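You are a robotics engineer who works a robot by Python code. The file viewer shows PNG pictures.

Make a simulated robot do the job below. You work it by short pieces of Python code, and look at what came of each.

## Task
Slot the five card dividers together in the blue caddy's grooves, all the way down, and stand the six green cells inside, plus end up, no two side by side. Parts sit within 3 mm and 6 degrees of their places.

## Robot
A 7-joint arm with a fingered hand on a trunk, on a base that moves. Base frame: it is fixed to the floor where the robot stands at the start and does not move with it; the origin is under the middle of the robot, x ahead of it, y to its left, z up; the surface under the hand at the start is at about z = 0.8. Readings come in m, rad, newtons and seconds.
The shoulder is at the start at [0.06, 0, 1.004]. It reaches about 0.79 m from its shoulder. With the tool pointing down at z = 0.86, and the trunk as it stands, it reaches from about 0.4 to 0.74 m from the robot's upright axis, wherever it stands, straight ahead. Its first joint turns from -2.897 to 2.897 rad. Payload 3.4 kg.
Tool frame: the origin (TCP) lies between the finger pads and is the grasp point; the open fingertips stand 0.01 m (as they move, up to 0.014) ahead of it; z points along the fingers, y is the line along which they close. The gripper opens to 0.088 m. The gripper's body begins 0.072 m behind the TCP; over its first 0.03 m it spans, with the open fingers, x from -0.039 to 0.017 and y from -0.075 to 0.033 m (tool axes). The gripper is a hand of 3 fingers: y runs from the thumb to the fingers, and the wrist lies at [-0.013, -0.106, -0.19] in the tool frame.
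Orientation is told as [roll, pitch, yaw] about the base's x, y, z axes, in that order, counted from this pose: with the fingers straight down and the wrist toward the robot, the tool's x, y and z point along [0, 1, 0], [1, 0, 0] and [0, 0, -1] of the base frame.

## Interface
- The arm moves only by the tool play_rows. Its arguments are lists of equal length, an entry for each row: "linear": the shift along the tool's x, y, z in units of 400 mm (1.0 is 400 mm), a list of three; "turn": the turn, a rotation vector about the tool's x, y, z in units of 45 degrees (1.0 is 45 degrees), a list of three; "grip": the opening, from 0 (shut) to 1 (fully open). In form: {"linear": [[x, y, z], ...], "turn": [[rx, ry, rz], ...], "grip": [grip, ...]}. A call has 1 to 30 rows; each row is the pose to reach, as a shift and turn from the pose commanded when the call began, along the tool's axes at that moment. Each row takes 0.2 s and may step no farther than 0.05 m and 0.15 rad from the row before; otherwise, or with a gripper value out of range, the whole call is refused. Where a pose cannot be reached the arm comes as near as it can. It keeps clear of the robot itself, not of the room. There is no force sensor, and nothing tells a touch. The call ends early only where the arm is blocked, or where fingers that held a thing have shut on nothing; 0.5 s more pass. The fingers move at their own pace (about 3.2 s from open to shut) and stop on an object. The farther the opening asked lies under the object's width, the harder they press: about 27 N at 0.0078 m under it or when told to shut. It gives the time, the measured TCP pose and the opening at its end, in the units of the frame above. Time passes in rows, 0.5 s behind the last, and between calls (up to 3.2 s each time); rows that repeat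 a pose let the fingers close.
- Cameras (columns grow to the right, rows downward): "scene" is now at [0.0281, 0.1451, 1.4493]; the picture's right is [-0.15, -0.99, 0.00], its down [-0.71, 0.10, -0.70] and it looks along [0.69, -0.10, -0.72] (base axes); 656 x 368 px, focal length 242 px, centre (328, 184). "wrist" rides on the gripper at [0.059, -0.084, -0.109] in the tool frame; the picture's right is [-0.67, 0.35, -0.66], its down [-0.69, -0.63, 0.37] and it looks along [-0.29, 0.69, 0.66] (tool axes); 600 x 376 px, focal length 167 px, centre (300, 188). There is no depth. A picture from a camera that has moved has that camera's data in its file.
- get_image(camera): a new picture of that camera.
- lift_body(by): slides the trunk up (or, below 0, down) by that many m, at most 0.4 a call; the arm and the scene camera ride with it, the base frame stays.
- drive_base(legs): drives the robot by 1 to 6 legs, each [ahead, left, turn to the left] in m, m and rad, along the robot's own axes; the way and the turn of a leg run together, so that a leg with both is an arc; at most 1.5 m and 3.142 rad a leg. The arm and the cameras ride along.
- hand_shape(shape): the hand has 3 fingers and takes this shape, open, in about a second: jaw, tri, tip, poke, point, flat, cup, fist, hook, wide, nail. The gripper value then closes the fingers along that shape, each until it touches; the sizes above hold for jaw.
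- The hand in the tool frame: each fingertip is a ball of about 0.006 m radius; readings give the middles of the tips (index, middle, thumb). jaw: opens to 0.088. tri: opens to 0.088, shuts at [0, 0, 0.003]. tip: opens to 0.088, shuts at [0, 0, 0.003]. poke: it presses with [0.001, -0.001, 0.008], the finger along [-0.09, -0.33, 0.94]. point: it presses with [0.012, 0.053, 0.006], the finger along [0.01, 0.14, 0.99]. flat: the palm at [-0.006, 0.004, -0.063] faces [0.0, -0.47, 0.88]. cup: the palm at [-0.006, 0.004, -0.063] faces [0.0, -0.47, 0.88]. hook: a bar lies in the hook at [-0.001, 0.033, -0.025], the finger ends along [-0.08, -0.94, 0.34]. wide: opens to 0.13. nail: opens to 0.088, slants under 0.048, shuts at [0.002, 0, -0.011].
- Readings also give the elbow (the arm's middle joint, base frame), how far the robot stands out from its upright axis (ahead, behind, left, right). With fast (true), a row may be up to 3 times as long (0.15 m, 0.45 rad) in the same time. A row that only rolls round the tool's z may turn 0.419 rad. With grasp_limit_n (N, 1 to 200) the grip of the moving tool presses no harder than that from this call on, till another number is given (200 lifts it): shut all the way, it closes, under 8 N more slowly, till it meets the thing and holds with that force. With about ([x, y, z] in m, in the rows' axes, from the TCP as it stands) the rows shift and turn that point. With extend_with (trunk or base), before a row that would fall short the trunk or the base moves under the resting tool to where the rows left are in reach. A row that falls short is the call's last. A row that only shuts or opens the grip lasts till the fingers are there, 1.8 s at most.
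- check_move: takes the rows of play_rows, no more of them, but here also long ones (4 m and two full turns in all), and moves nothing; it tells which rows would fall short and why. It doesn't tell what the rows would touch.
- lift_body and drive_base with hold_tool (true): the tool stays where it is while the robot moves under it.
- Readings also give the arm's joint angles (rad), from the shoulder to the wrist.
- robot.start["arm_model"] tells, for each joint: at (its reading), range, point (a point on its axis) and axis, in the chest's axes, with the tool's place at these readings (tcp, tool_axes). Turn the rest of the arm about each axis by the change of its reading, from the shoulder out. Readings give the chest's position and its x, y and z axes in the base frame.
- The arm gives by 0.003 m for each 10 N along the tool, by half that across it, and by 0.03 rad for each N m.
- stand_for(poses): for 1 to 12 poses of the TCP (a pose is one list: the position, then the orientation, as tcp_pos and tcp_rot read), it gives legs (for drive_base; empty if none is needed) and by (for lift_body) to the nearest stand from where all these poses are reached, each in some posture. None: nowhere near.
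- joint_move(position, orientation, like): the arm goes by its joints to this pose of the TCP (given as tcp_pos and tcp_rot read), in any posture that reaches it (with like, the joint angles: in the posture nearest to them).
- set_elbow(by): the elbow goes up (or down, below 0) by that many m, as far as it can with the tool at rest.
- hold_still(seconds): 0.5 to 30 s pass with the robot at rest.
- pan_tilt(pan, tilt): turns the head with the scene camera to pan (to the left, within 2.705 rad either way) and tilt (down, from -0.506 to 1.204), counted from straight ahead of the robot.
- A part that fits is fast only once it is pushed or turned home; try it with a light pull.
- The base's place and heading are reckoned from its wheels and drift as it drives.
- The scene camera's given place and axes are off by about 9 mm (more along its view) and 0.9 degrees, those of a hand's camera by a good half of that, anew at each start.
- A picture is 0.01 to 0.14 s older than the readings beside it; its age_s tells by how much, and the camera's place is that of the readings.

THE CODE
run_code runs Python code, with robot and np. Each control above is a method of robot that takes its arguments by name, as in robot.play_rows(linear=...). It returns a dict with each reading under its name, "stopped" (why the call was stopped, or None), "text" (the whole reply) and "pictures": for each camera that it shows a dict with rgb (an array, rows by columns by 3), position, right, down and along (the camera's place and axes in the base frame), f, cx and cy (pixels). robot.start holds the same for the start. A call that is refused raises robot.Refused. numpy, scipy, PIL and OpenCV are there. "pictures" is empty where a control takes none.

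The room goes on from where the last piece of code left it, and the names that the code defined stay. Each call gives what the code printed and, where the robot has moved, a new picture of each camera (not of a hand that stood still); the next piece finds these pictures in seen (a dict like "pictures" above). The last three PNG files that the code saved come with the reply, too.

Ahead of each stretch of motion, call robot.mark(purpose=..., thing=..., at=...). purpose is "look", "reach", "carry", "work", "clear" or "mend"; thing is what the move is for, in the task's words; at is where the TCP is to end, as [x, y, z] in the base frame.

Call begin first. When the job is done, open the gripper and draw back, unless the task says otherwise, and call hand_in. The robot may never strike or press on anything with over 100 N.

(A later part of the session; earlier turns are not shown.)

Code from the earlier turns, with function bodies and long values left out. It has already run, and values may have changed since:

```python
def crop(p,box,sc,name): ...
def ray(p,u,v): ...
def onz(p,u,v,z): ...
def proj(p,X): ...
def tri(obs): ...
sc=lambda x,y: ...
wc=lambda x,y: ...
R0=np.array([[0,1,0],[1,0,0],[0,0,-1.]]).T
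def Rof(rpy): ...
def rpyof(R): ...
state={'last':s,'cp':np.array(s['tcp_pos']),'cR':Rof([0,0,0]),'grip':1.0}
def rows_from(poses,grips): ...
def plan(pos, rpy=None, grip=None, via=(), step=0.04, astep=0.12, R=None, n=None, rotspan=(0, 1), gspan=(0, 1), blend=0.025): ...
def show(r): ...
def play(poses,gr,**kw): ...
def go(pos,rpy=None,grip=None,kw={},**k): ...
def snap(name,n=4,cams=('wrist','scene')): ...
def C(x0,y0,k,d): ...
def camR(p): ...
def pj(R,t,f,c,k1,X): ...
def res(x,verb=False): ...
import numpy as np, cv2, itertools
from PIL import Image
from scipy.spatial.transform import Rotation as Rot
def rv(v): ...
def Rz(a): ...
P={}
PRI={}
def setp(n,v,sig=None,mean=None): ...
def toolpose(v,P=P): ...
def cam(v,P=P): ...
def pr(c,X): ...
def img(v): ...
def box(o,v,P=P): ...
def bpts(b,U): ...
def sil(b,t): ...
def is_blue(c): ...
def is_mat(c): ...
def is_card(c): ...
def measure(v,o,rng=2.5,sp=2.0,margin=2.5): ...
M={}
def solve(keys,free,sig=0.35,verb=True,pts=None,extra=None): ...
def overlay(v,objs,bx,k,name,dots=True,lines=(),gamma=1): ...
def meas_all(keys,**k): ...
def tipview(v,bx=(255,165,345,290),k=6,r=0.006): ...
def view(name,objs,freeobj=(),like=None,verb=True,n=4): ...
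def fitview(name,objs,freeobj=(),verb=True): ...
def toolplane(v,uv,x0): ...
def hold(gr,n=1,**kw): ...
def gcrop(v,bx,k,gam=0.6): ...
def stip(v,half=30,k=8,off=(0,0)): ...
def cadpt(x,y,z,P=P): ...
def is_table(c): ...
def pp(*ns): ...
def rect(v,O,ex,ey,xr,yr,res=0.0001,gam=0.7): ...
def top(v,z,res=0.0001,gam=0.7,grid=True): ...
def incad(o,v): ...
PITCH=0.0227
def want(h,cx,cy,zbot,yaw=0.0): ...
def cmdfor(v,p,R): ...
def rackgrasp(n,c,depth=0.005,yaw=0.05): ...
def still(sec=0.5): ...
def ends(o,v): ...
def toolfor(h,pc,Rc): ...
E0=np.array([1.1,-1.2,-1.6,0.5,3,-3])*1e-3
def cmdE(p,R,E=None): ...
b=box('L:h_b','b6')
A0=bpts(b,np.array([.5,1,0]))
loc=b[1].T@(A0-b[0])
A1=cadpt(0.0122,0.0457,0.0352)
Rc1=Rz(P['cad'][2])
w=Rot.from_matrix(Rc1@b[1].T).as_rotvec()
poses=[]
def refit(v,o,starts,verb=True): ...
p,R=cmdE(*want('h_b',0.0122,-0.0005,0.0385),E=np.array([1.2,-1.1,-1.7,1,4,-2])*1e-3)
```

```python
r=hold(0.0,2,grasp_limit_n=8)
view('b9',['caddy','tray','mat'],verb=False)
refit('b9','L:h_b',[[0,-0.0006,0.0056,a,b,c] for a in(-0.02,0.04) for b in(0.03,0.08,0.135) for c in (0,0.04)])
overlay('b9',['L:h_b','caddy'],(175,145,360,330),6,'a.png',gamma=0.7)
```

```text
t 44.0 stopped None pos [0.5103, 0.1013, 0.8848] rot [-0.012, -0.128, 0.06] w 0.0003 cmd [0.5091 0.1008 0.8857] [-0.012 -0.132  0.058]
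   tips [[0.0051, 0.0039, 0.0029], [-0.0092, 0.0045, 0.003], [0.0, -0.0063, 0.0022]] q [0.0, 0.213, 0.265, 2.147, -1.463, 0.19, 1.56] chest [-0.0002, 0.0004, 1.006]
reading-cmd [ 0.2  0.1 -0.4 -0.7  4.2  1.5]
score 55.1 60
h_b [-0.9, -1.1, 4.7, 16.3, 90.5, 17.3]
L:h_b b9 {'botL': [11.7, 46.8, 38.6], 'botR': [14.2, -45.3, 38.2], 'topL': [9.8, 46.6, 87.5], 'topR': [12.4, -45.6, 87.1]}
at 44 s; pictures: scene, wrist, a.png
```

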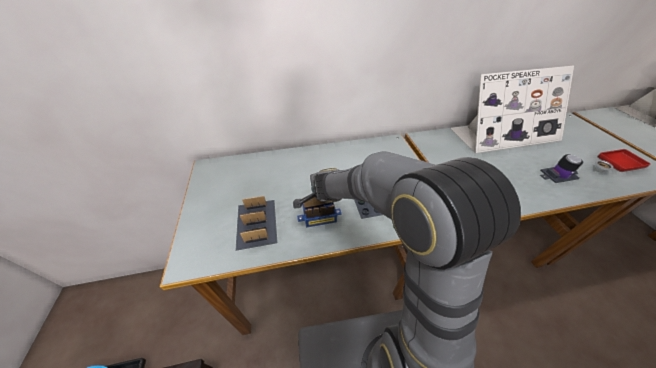

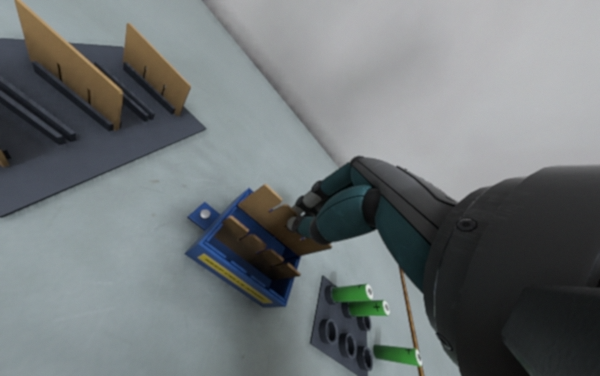

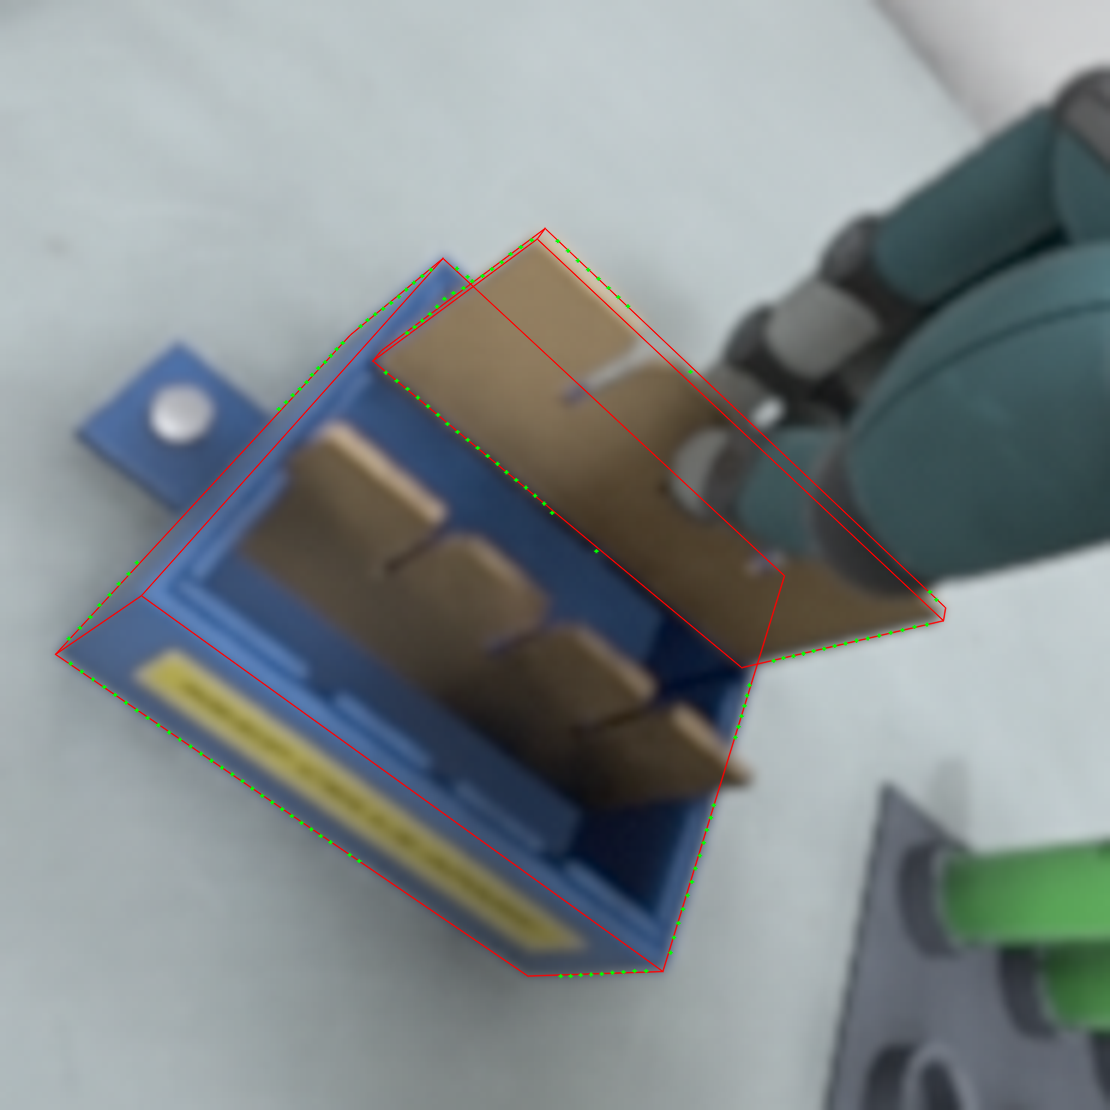

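```python
PRI['h_b']=(P['h_b'].copy(),np.array([0.001,0.003,0.001,0.1,0.1,0.05]))
def track(name,o,objs=('caddy','tray','mat')):
    view(name,list(objs),verb=False);pp('v_'+name);h=P[o[2:]].copy()
    refit(name,o,[h+[0,0,0,a,b,0] for a,b in[(0,0),(.04,0),(-.04,0),(0,.05),(0,-.05)]]);return ends(o,name)
p,R=cmdfor('b9',*want('h_b',0.0121,-0.0004,0.0375))
go(p,R=R,n=2)
e=track('b10','L:h_b')
overlay('b10',['L:h_b','caddy'],(175,145,360,330),6,'a.png',gamma=0.7)
```

```text
t 45.2 stopped None pos [0.5109, 0.0998, 0.8848] rot [-0.014, -0.098, 0.03] w 0.0003 cmd [0.5099 0.0998 0.8848] [-0.016 -0.094  0.031]
   tips [[0.0043, 0.0024, 0.003], [-0.0092, 0.0045, 0.003], [0.0003, -0.0069, 0.0018]] q [0.033, 0.232, 0.311, 2.112, -1.267, 0.237, 1.379] chest [-0.0002, 0.0004, 1.006]
reading-cmd [ 0.5 -0.1 -0.1  2.4 -3.5 -1.1]
v_b10 [1.1, -0.2, -0.7, 1.8, -2.7, -1.0]
score 55.1 61
h_b [-1.6, -0.7, 5.1, 14.5, 69.4, 15.5]
L:h_b b10 {'botL': [13.4, 46.1, 37.9], 'botR': [13.0, -46.1, 38.0], 'topL': [12.0, 46.2, 86.9], 'topR': [11.6, -46.0, 87.0]}
at 45 s; pictures: scene, wrist, a.png
```

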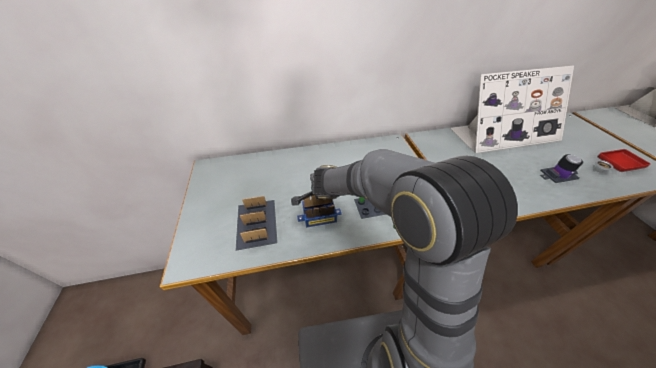

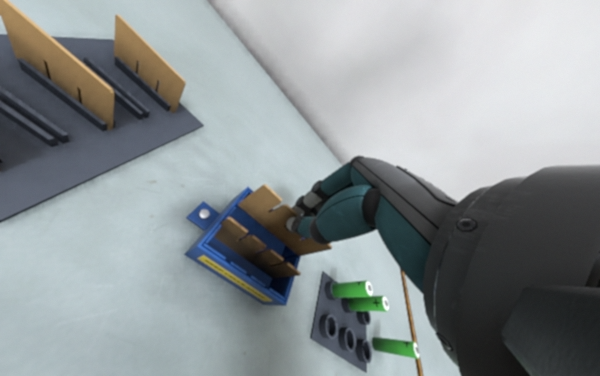

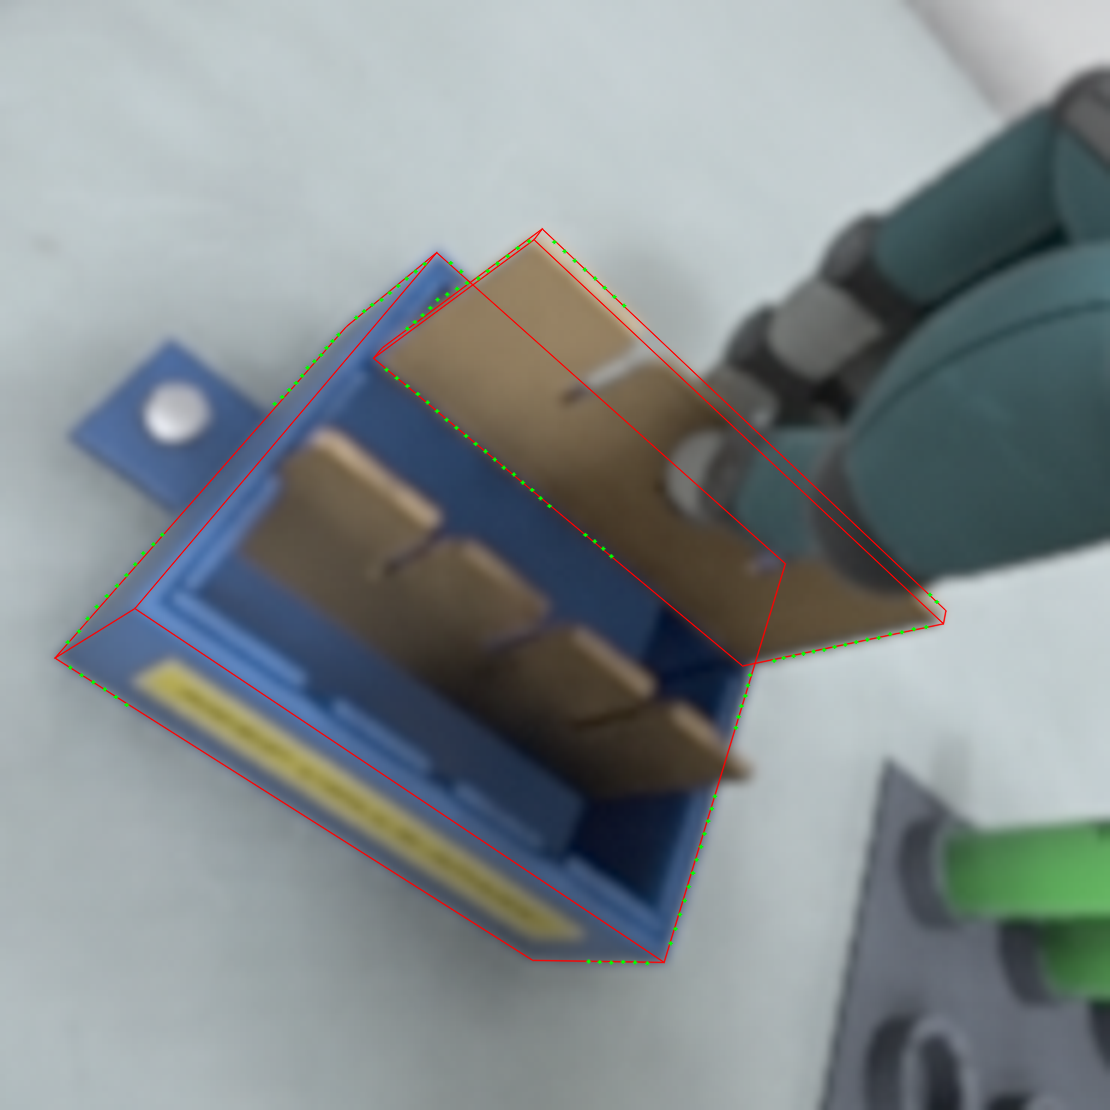

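```python
robot.mark(purpose='work',thing='second long card divider',at=want('h_b',PITCH/2,0,0.0022)[0].tolist())
p1,R=cmdfor('b10',*want('h_b',0.0121,-0.0003,0.0368));p2,_=cmdfor('b10',*want('h_b',0.0121,-0.0003,0.0310))
play([(p1,R),(p1+(p2-p1)*0.45,R),(p2,R)],[0]*3)
e=track('b11','L:h_b')
overlay('b11',['L:h_b','caddy'],(175,145,360,330),6,'a.png',gamma=0.7)
```

```text
t 46.1 stopped None pos [0.5117, 0.1017, 0.8784] rot [-0.02, -0.071, 0.033] w 0.0003 cmd [0.5101 0.0995 0.8778] [-0.016 -0.067  0.035]
   tips [[0.0043, 0.0024, 0.003], [-0.0092, 0.0045, 0.003], [0.0012, -0.0061, 0.0017]] q [0.049, 0.258, 0.328, 2.093, -1.196, 0.251, 1.3] chest [-0.0003, 0.0007, 1.006]
reading-cmd [ 1.1  1.7 -0.3 -4.2 -4.4 -2.4]
v_b11 [0.9, 0.6, -0.2, -2.7, -3.4, -3.4]
score 42.7 46
h_b [-1.4, 0.3, 4.8, -41.4, 71.0, 0.9]
L:h_b b11 {'botL': [13.0, 44.7, 28.5], 'botR': [11.2, -47.3, 34.0], 'topL': [13.1, 47.6, 77.4], 'topR': [11.3, -44.4, 82.9]}
at 46 s; pictures: scene, wrist, a.png
```

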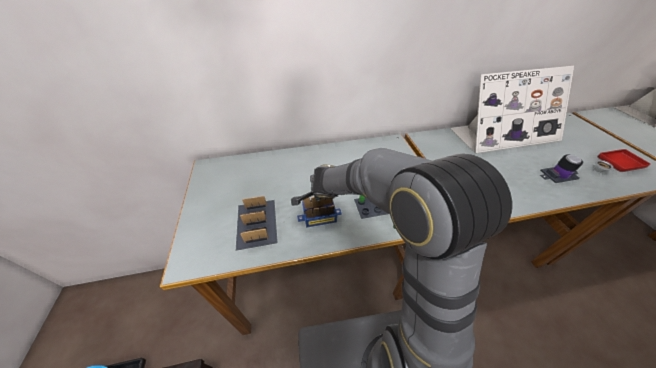

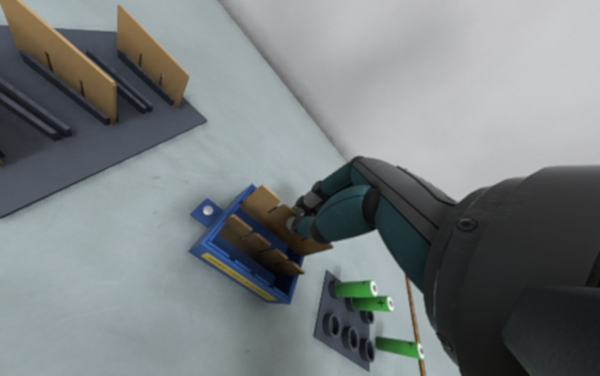

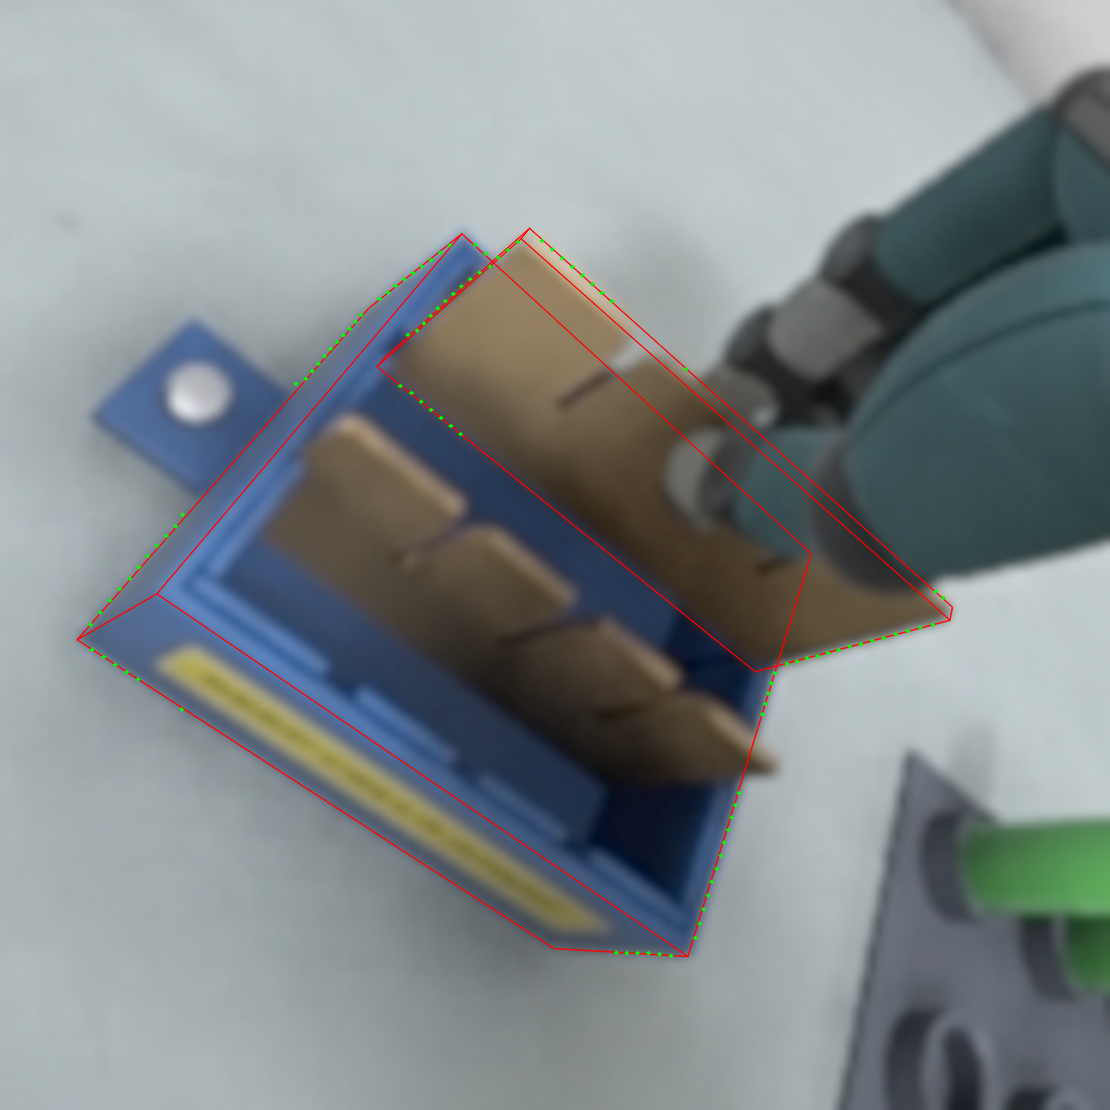

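```python
P['h_b']=np.array([-1.5,-0.5,5.0,5,70,10])*1e-3
def wantb(h,cx,cy,zbot,roll=0,yaw=0,pitch=0):
    Rc=Rz(P['cad'][2]+yaw)@rv([roll,pitch,0]);return toolfor(h,cadpt(cx,cy,zbot)+Rc@np.array([0,0,P['cardD'][2]]),Rc)
robot.mark(purpose='mend',thing='second long card divider',at=wantb('h_b',0.0125,0.0004,0.0332,-0.04)[0].tolist())
p,R=cmdfor('b10',*wantb('h_b',0.0125,0.0004,0.0332,-0.04,-0.005))
go(p,R=R,n=2)
e=track('b12','L:h_b')
overlay('b12',['L:h_b','caddy'],(175,145,360,330),6,'a.png',gamma=0.7)
```

```text
t 46.8 stopped None pos [0.5116, 0.1022, 0.8789] rot [-0.048, -0.065, 0.033] w 0.0003 cmd [0.5103 0.1018 0.8801] [-0.046 -0.068  0.038]
   tips [[0.0043, 0.0024, 0.003], [-0.0092, 0.0045, 0.003], [-0.0002, -0.0066, 0.0019]] q [0.038, 0.262, 0.337, 2.082, -1.19, 0.29, 1.286] chest [-0.0001, 0.0005, 1.0059]
reading-cmd [ 1.1 -0.2 -0.7 -1.7  2.6 -5.2]
v_b12 [0.5, -1.2, -2.0, -1.1, 2.5, -5.4]
score 40.2 45
h_b [-1.5, -0.4, 4.8, 3.1, 64.8, 13.2]
L:h_b b12 {'botL': [12.3, 45.3, 29.6], 'botR': [11.7, -46.8, 33.8], 'topL': [12.3, 47.5, 78.5], 'topR': [11.7, -44.6, 82.7]}
at 47 s; pictures: scene, wrist, a.png
```

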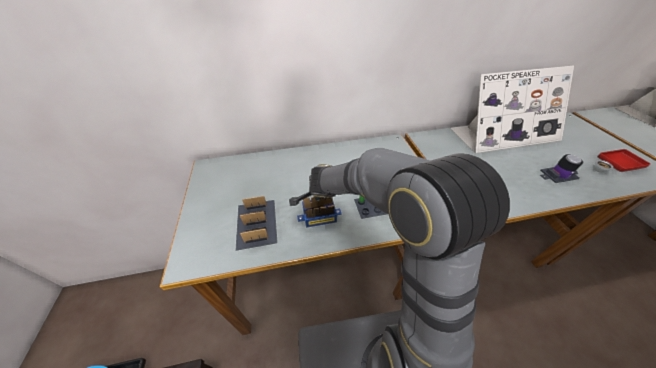

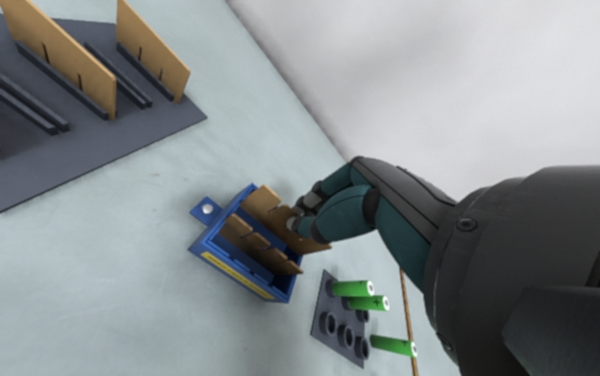

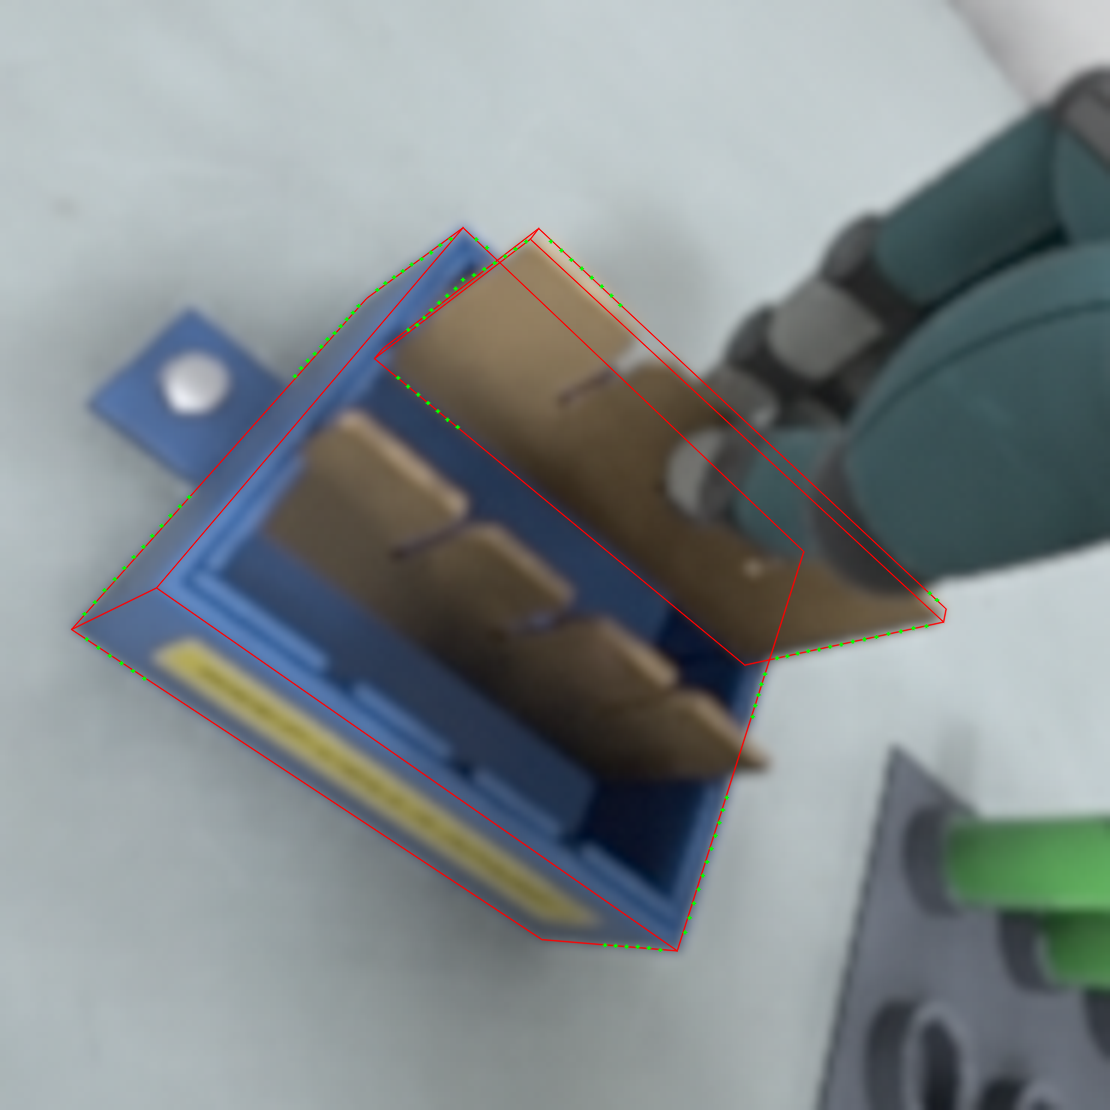

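```python
robot.mark(purpose='work',thing='second long card divider',at=want('h_b',PITCH/2,0,0.0022)[0].tolist())
ps=[cmdfor('b12',*wantb('h_b',0.0122,y,z,ro,-0.004)) for y,z,ro in [(0.0002,0.0320,-0.042),(0.0003,0.0310,-0.03),(0.0003,0.0293,-0.015),(0.0002,0.0275,-0.005)]]
play(ps,[0]*4)
e=track('b13','L:h_b')
overlay('b13',['L:h_b','caddy'],(175,145,360,330),6,'a.png',gamma=0.7)
```

```text
t 47.9 stopped None pos [0.5105, 0.0998, 0.8736] rot [-0.01, -0.065, 0.038] w 0.0003 cmd [0.5105 0.101  0.8759] [-0.007 -0.067  0.038]
   tips [[0.0043, 0.0024, 0.003], [-0.0092, 0.0045, 0.003], [0.0, -0.0052, 0.0017]] q [0.054, 0.269, 0.326, 2.091, -1.189, 0.237, 1.29] chest [-0.0001, 0.0004, 1.006]
reading-cmd [ 0.4 -0.4 -1.8 -3.4  2.3  0.3]
v_b13 [0.7, -0.8, -2.2, -2.9, 3.5, -1.2]
score 41.9 46
h_b [-1.3, -0.6, 4.7, 5.6, 69.9, 13.3]
L:h_b b13 {'botL': [12.3, 46.6, 27.0], 'botR': [12.3, -45.6, 27.4], 'topL': [12.6, 46.8, 76.0], 'topR': [12.6, -45.4, 76.3]}
at 48 s; pictures: scene, wrist, a.png
```

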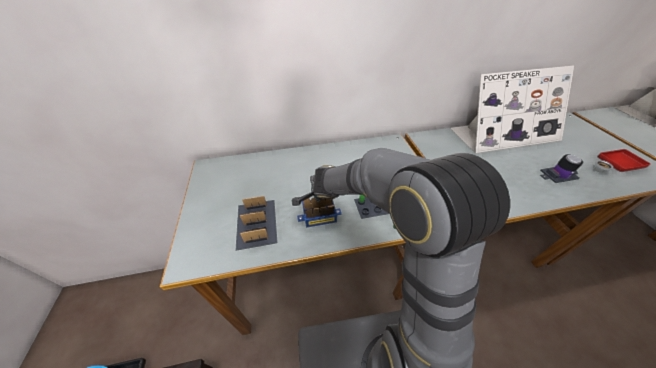

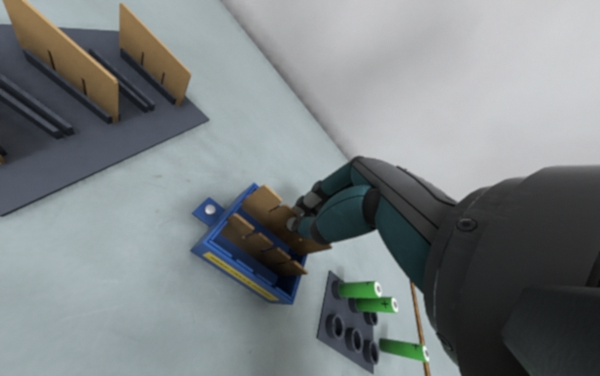

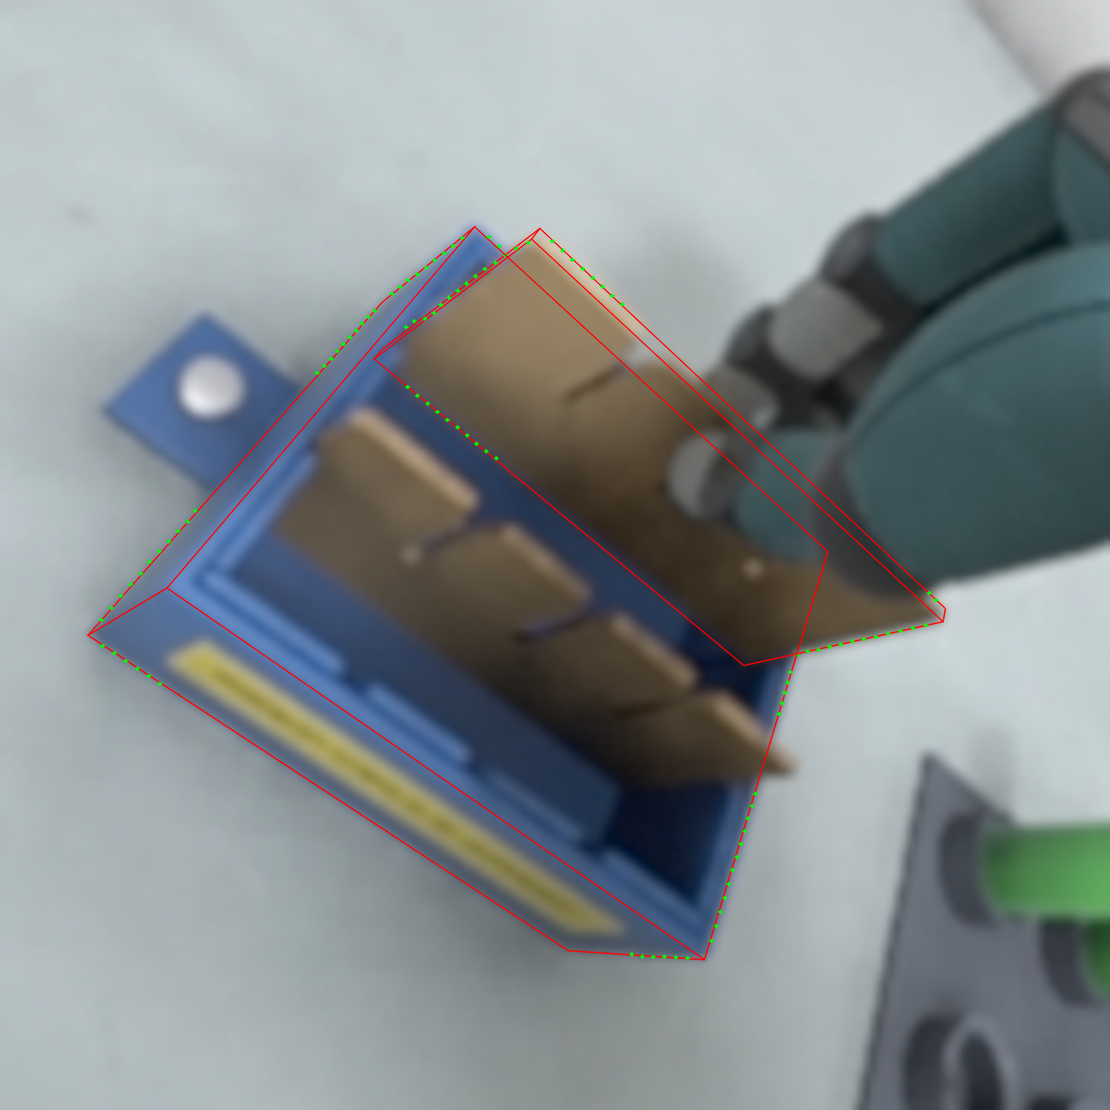

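```python
go(state['cp']+[-0.0003,-0.0003,-0.0262],n=6)
e=track('b14','L:h_b')
overlay('b14',['L:h_b','L:p1','caddy'],(175,145,360,330),6,'a.png',gamma=0.7)
```

```text
t 49.7 stopped None pos [0.5115, 0.1001, 0.8483] rot [-0.009, -0.067, 0.038] w 0.0003 cmd [0.5102 0.1007 0.8497] [-0.007 -0.067  0.038]
   tips [[0.0043, 0.0024, 0.003], [-0.0092, 0.0045, 0.003], [0.0, -0.0052, 0.0017]] q [-0.058, 0.325, 0.206, 2.105, -1.504, 0.199, 1.618] chest [-0.0001, 0.0004, 1.006]
reading-cmd [ 1.1 -0.4 -0.9 -2.3  0.4  0.3]
v_b14 [0.9, -1.2, -1.1, -2.2, 2.9, 0.0]
score 15.8 17
h_b [-0.6, -0.9, 5.1, 19.6, 158.0, 11.1]
L:h_b b14 {'botL': [8.5, 46.3, 3.3], 'botR': [8.4, -45.9, 2.3], 'topL': [13.1, 45.8, 52.0], 'topR': [13.0, -46.4, 51.0]}
at 50 s; pictures: scene, wrist, a.png
```

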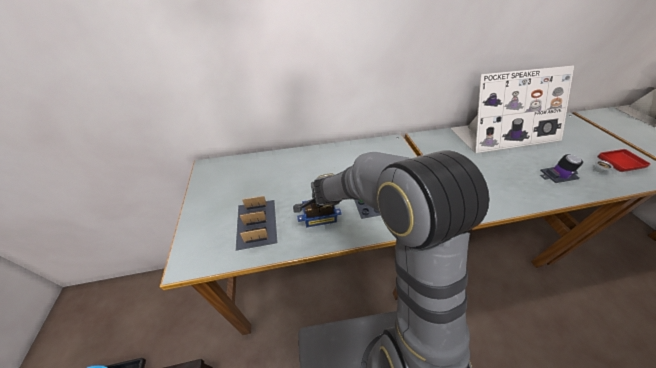

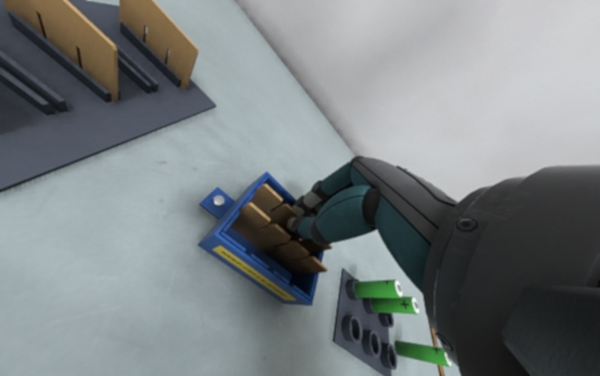

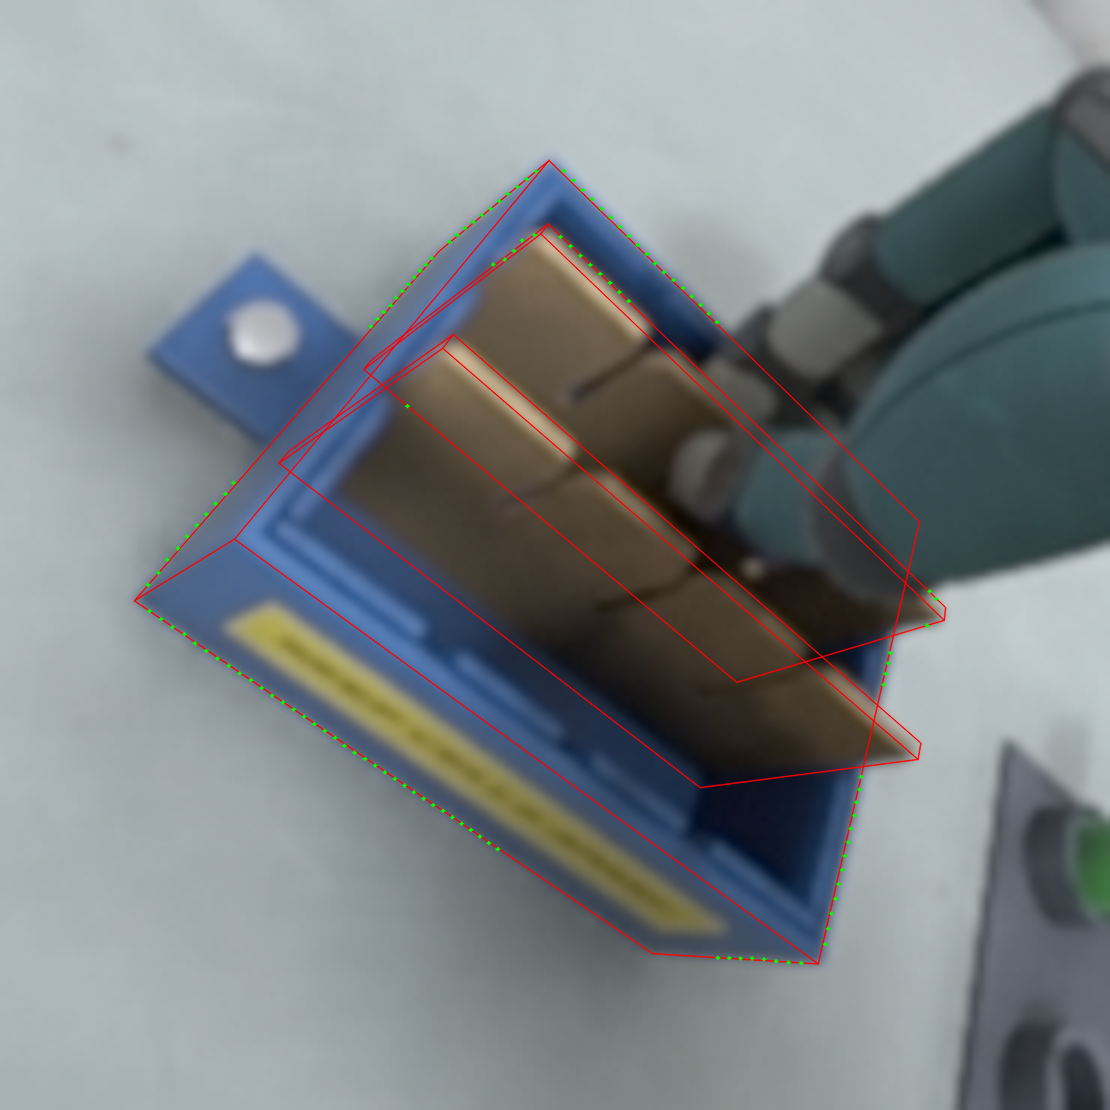

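```python
robot.mark(purpose='clear',thing='second long card divider',at=(state['cp']+[0,0,0.024]).tolist())
r=hold(0.07,1)
t=np.array(r['fingertips'])
assert t[0,1]-t[2,1]>0.0155
c0=state['cp']
go(c0+[0,0,0.024],n=2)
view('b15',['caddy','tray','mat'],verb=False)
g=rackgrasp('r1',0.0015)+[0.0015,0,0]
robot.mark(purpose='reach',thing='first short card divider',at=g.tolist())
go([g[0]-0.0003,g[1]+0.001,0.870],[0,0,0.05],grip=0.16,via=[c0+[-0.008,0.03,0.04],[g[0]+0.005,g[1]-0.02,0.885]],step=0.03)
view('c0',['mat','caddy','K:r1','K:r3b','K:r5'])
print(toolpose('c0')[0],g)
setp('p2',np.r_[cadpt(PITCH/2,0,0.0522),0,0,P['cad'][2]],[.003,.003,.001,.003,.02,.02])
overlay('b15',['L:p2','L:p1','caddy'],(175,145,360,330),6,'b.png',gamma=0.7)
overlay('c0',['K:r1','K:r3b','K:r5','mat','L:p1','L:p2'],(190,110,440,340),5,'a.png',gamma=0.7)
```

```text
t 51.1 stopped None pos [0.5116, 0.1004, 0.8486] rot [-0.009, -0.064, 0.036] w 0.0063 cmd [0.5102 0.1007 0.8497] [-0.007 -0.067  0.038]
   tips [[0.0051, 0.0094, 0.0025], [-0.0087, 0.0089, 0.003], [-0.0007, -0.01, 0.0024]] q [-0.058, 0.325, 0.208, 2.105, -1.501, 0.199, 1.616] chest [-0.0001, 0.0004, 1.006]
t 52.0 stopped None pos [0.5101, 0.0993, 0.8721] rot [-0.009, -0.064, 0.036] w 0.0067 cmd [0.5102 0.1007 0.8737] [-0.007 -0.067  0.038]
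   tips [[0.0051, 0.0094, 0.0025], [-0.0087, 0.0089, 0.003], [-0.0007, -0.01, 0.0024]] q [0.026, 0.269, 0.298, 2.096, -1.208, 0.229, 1.314] chest [-0.0002, 0.0004, 1.006]
reading-cmd [ 0.3 -0.3 -1.6 -2.5  3.4 -1.7]
t 54.4 stopped None pos [0.4334, 0.2977, 0.869] rot [-0.007, 0.0, 0.049] w 0.014 cmd [0.4337 0.2975 0.87  ] [0.   0.   0.05]
   tips [[0.0043, 0.0131, 0.0023], [-0.0087, 0.0129, 0.0035], [0.0003, -0.0135, 0.0023]] q [-0.396, 0.426, 0.473, 1.888, -1.136, 0.679, 1.595] chest [-0.0001, 0.0006, 1.006]
reading-cmd [-0.4  0.1 -1.  -7.  -0.3 -1. ]
   c0 mat 122 mean 0.02 rms 0.10;   c0 caddy 42 mean 0.04 rms 0.19;   c0 K:r1 19 mean -0.14 rms 0.23;   c0 K:r3b 25 mean -0.63 rms 0.33;   c0 K:r5 27 mean 0.04 rms 0.17;cost 22.9 it 2
v_c0 [ 0.5 -1.1 -0.3 -3.9 -1.6 -1.6] +- [0.1 0.1 0.2 0.9 1.1 0.5]
[0.43416241 0.29642827 0.86971857] [0.43397277 0.29652951 0.84863774]
at 54 s; pictures: scene, wrist, b.png, a.png
```

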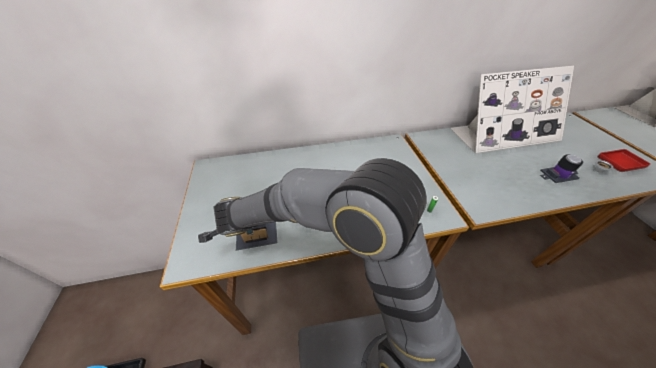

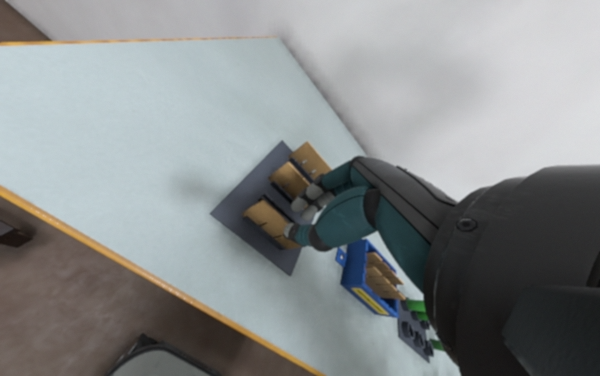

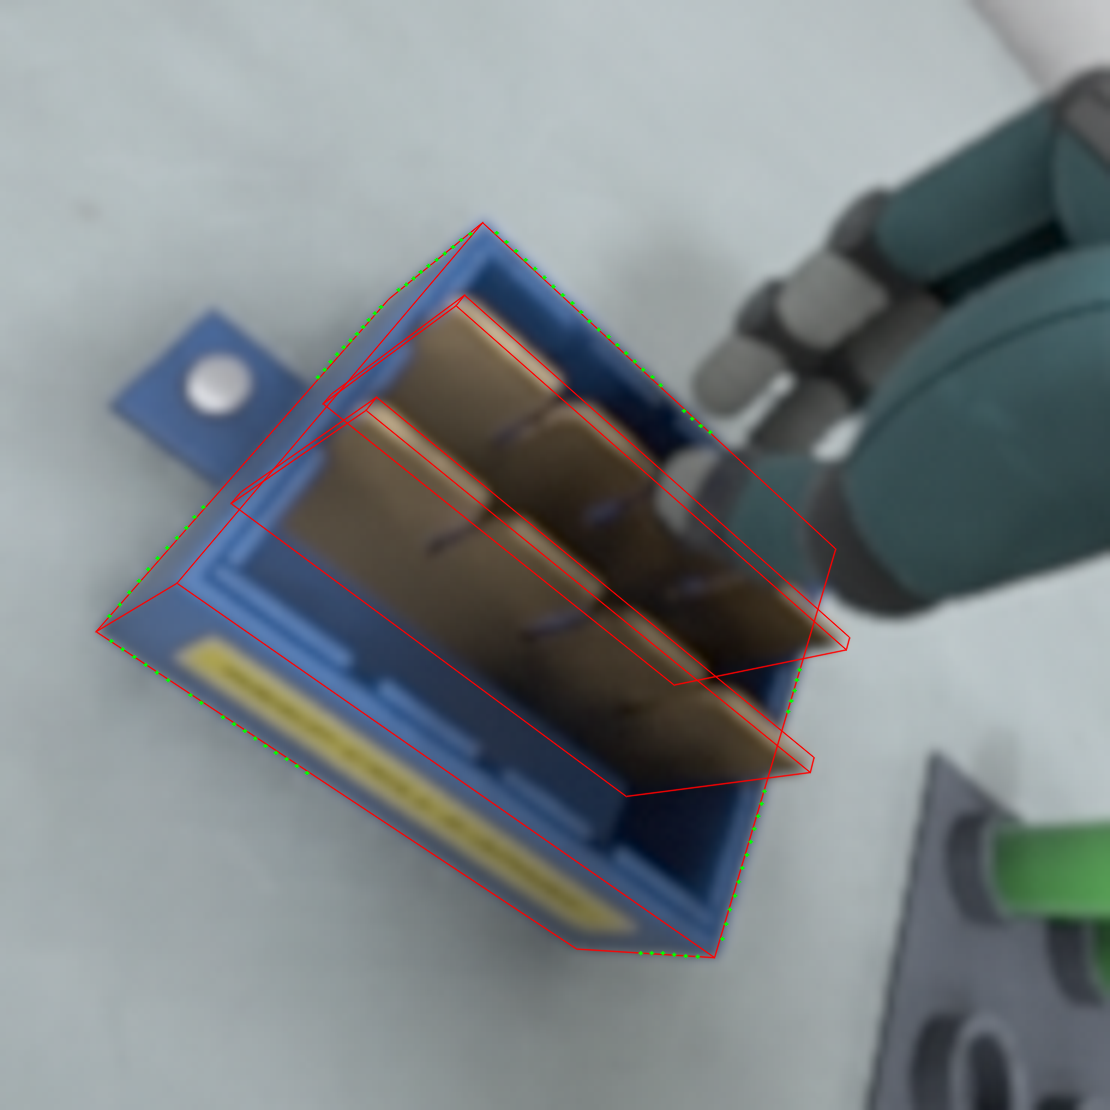

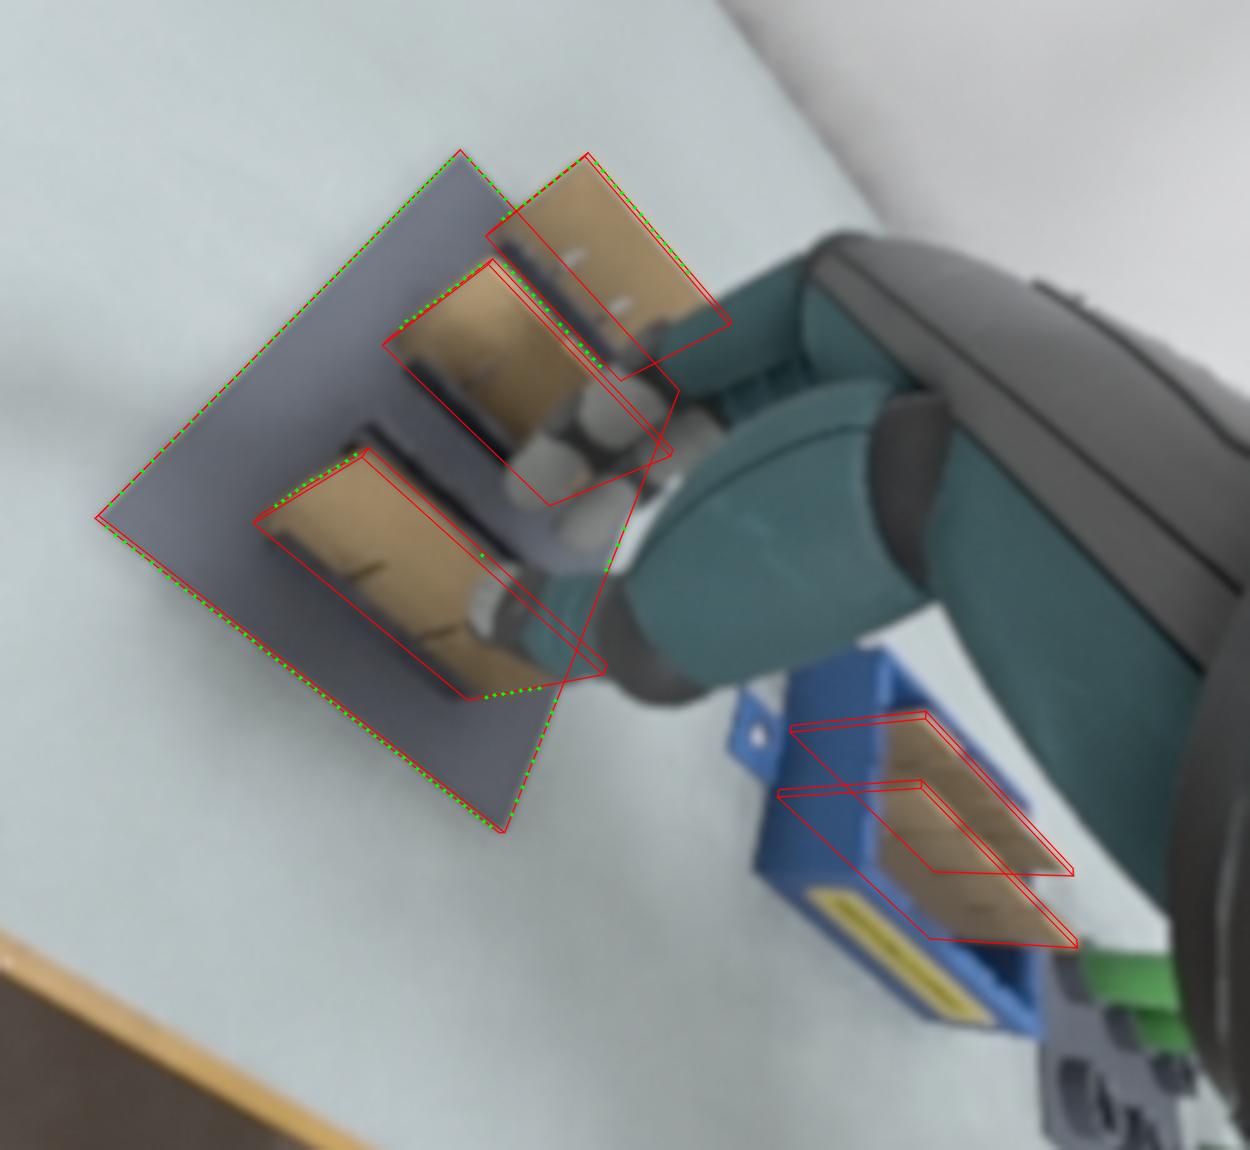

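```python
r=go(g-np.array([0.0005,-0.0012,-0.0013]),[0,0,0.051],n=3)
if abs(r['tcp_pos'][2]-g[2])<0.0025 and abs(r['tcp_rot'][1])<0.008:
    r=hold(0.0,2)
view('c1',['mat','caddy','K:r3b','K:r5'],verb=False)
print(toolpose('c1')[0],g)
setp('h_c',[-0.0005,-0.0015,0.005,0,0,0],[0.001,0.003,0.001,0.1,0.1,0.05])
overlay('c1',['K:r1','K:r3b','K:r5','mat'],(190,110,440,340),5,'a.png',gamma=0.7)
tg,Rt=want('h_c',0,-PITCH,0.060,np.pi/2)
c0=state['cp']
pl=plan(tg+[0,0,0.0015],R=Rt,via=[c0+[0,0,0.06],[tg[0]-0.012,tg[1]+0.04,0.92]],step=0.025,blend=0.03,rotspan=(0.12,0.93),astep=0.135)
print(len(pl[0]),robot.check_move(**rows_from(*pl))['text'])
```

```text
t 55.5 stopped None pos [0.4337, 0.2986, 0.8488] rot [-0.006, -0.001, 0.049] w 0.014 cmd [0.4335 0.2977 0.8499] [0.    0.    0.051]
   tips [[0.0043, 0.0131, 0.0023], [-0.0087, 0.0129, 0.0035], [0.0003, -0.0135, 0.0023]] q [-0.428, 0.469, 0.438, 1.901, -1.211, 0.653, 1.679] chest [-0.0002, 0.0006, 1.006]
t 56.8 stopped None pos [0.4337, 0.2969, 0.849] rot [-0.006, -0.001, 0.049] w 0.0 cmd [0.4335 0.2977 0.8499] [0.    0.    0.051]
   tips [[0.005, 0.0043, 0.0029], [-0.0087, 0.0054, 0.0029], [0.0001, -0.0056, 0.0019]] q [-0.426, 0.469, 0.436, 1.902, -1.213, 0.651, 1.679] chest [-0.0001, 0.0006, 1.006]
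reading-cmd [ 1.2 -1.2 -1.2 -5.9 -1.3 -2. ]
[0.43426944 0.29615405 0.84856057] [0.43397277 0.29652951 0.84863774]
18 every row is in reach
fingertips at the last pose, as now bent (base frame): [[0.492, 0.079, 0.903], [0.506, 0.081, 0.903], [0.498, 0.07, 0.904]]
at 57 s; pictures: scene, wrist, a.png
```

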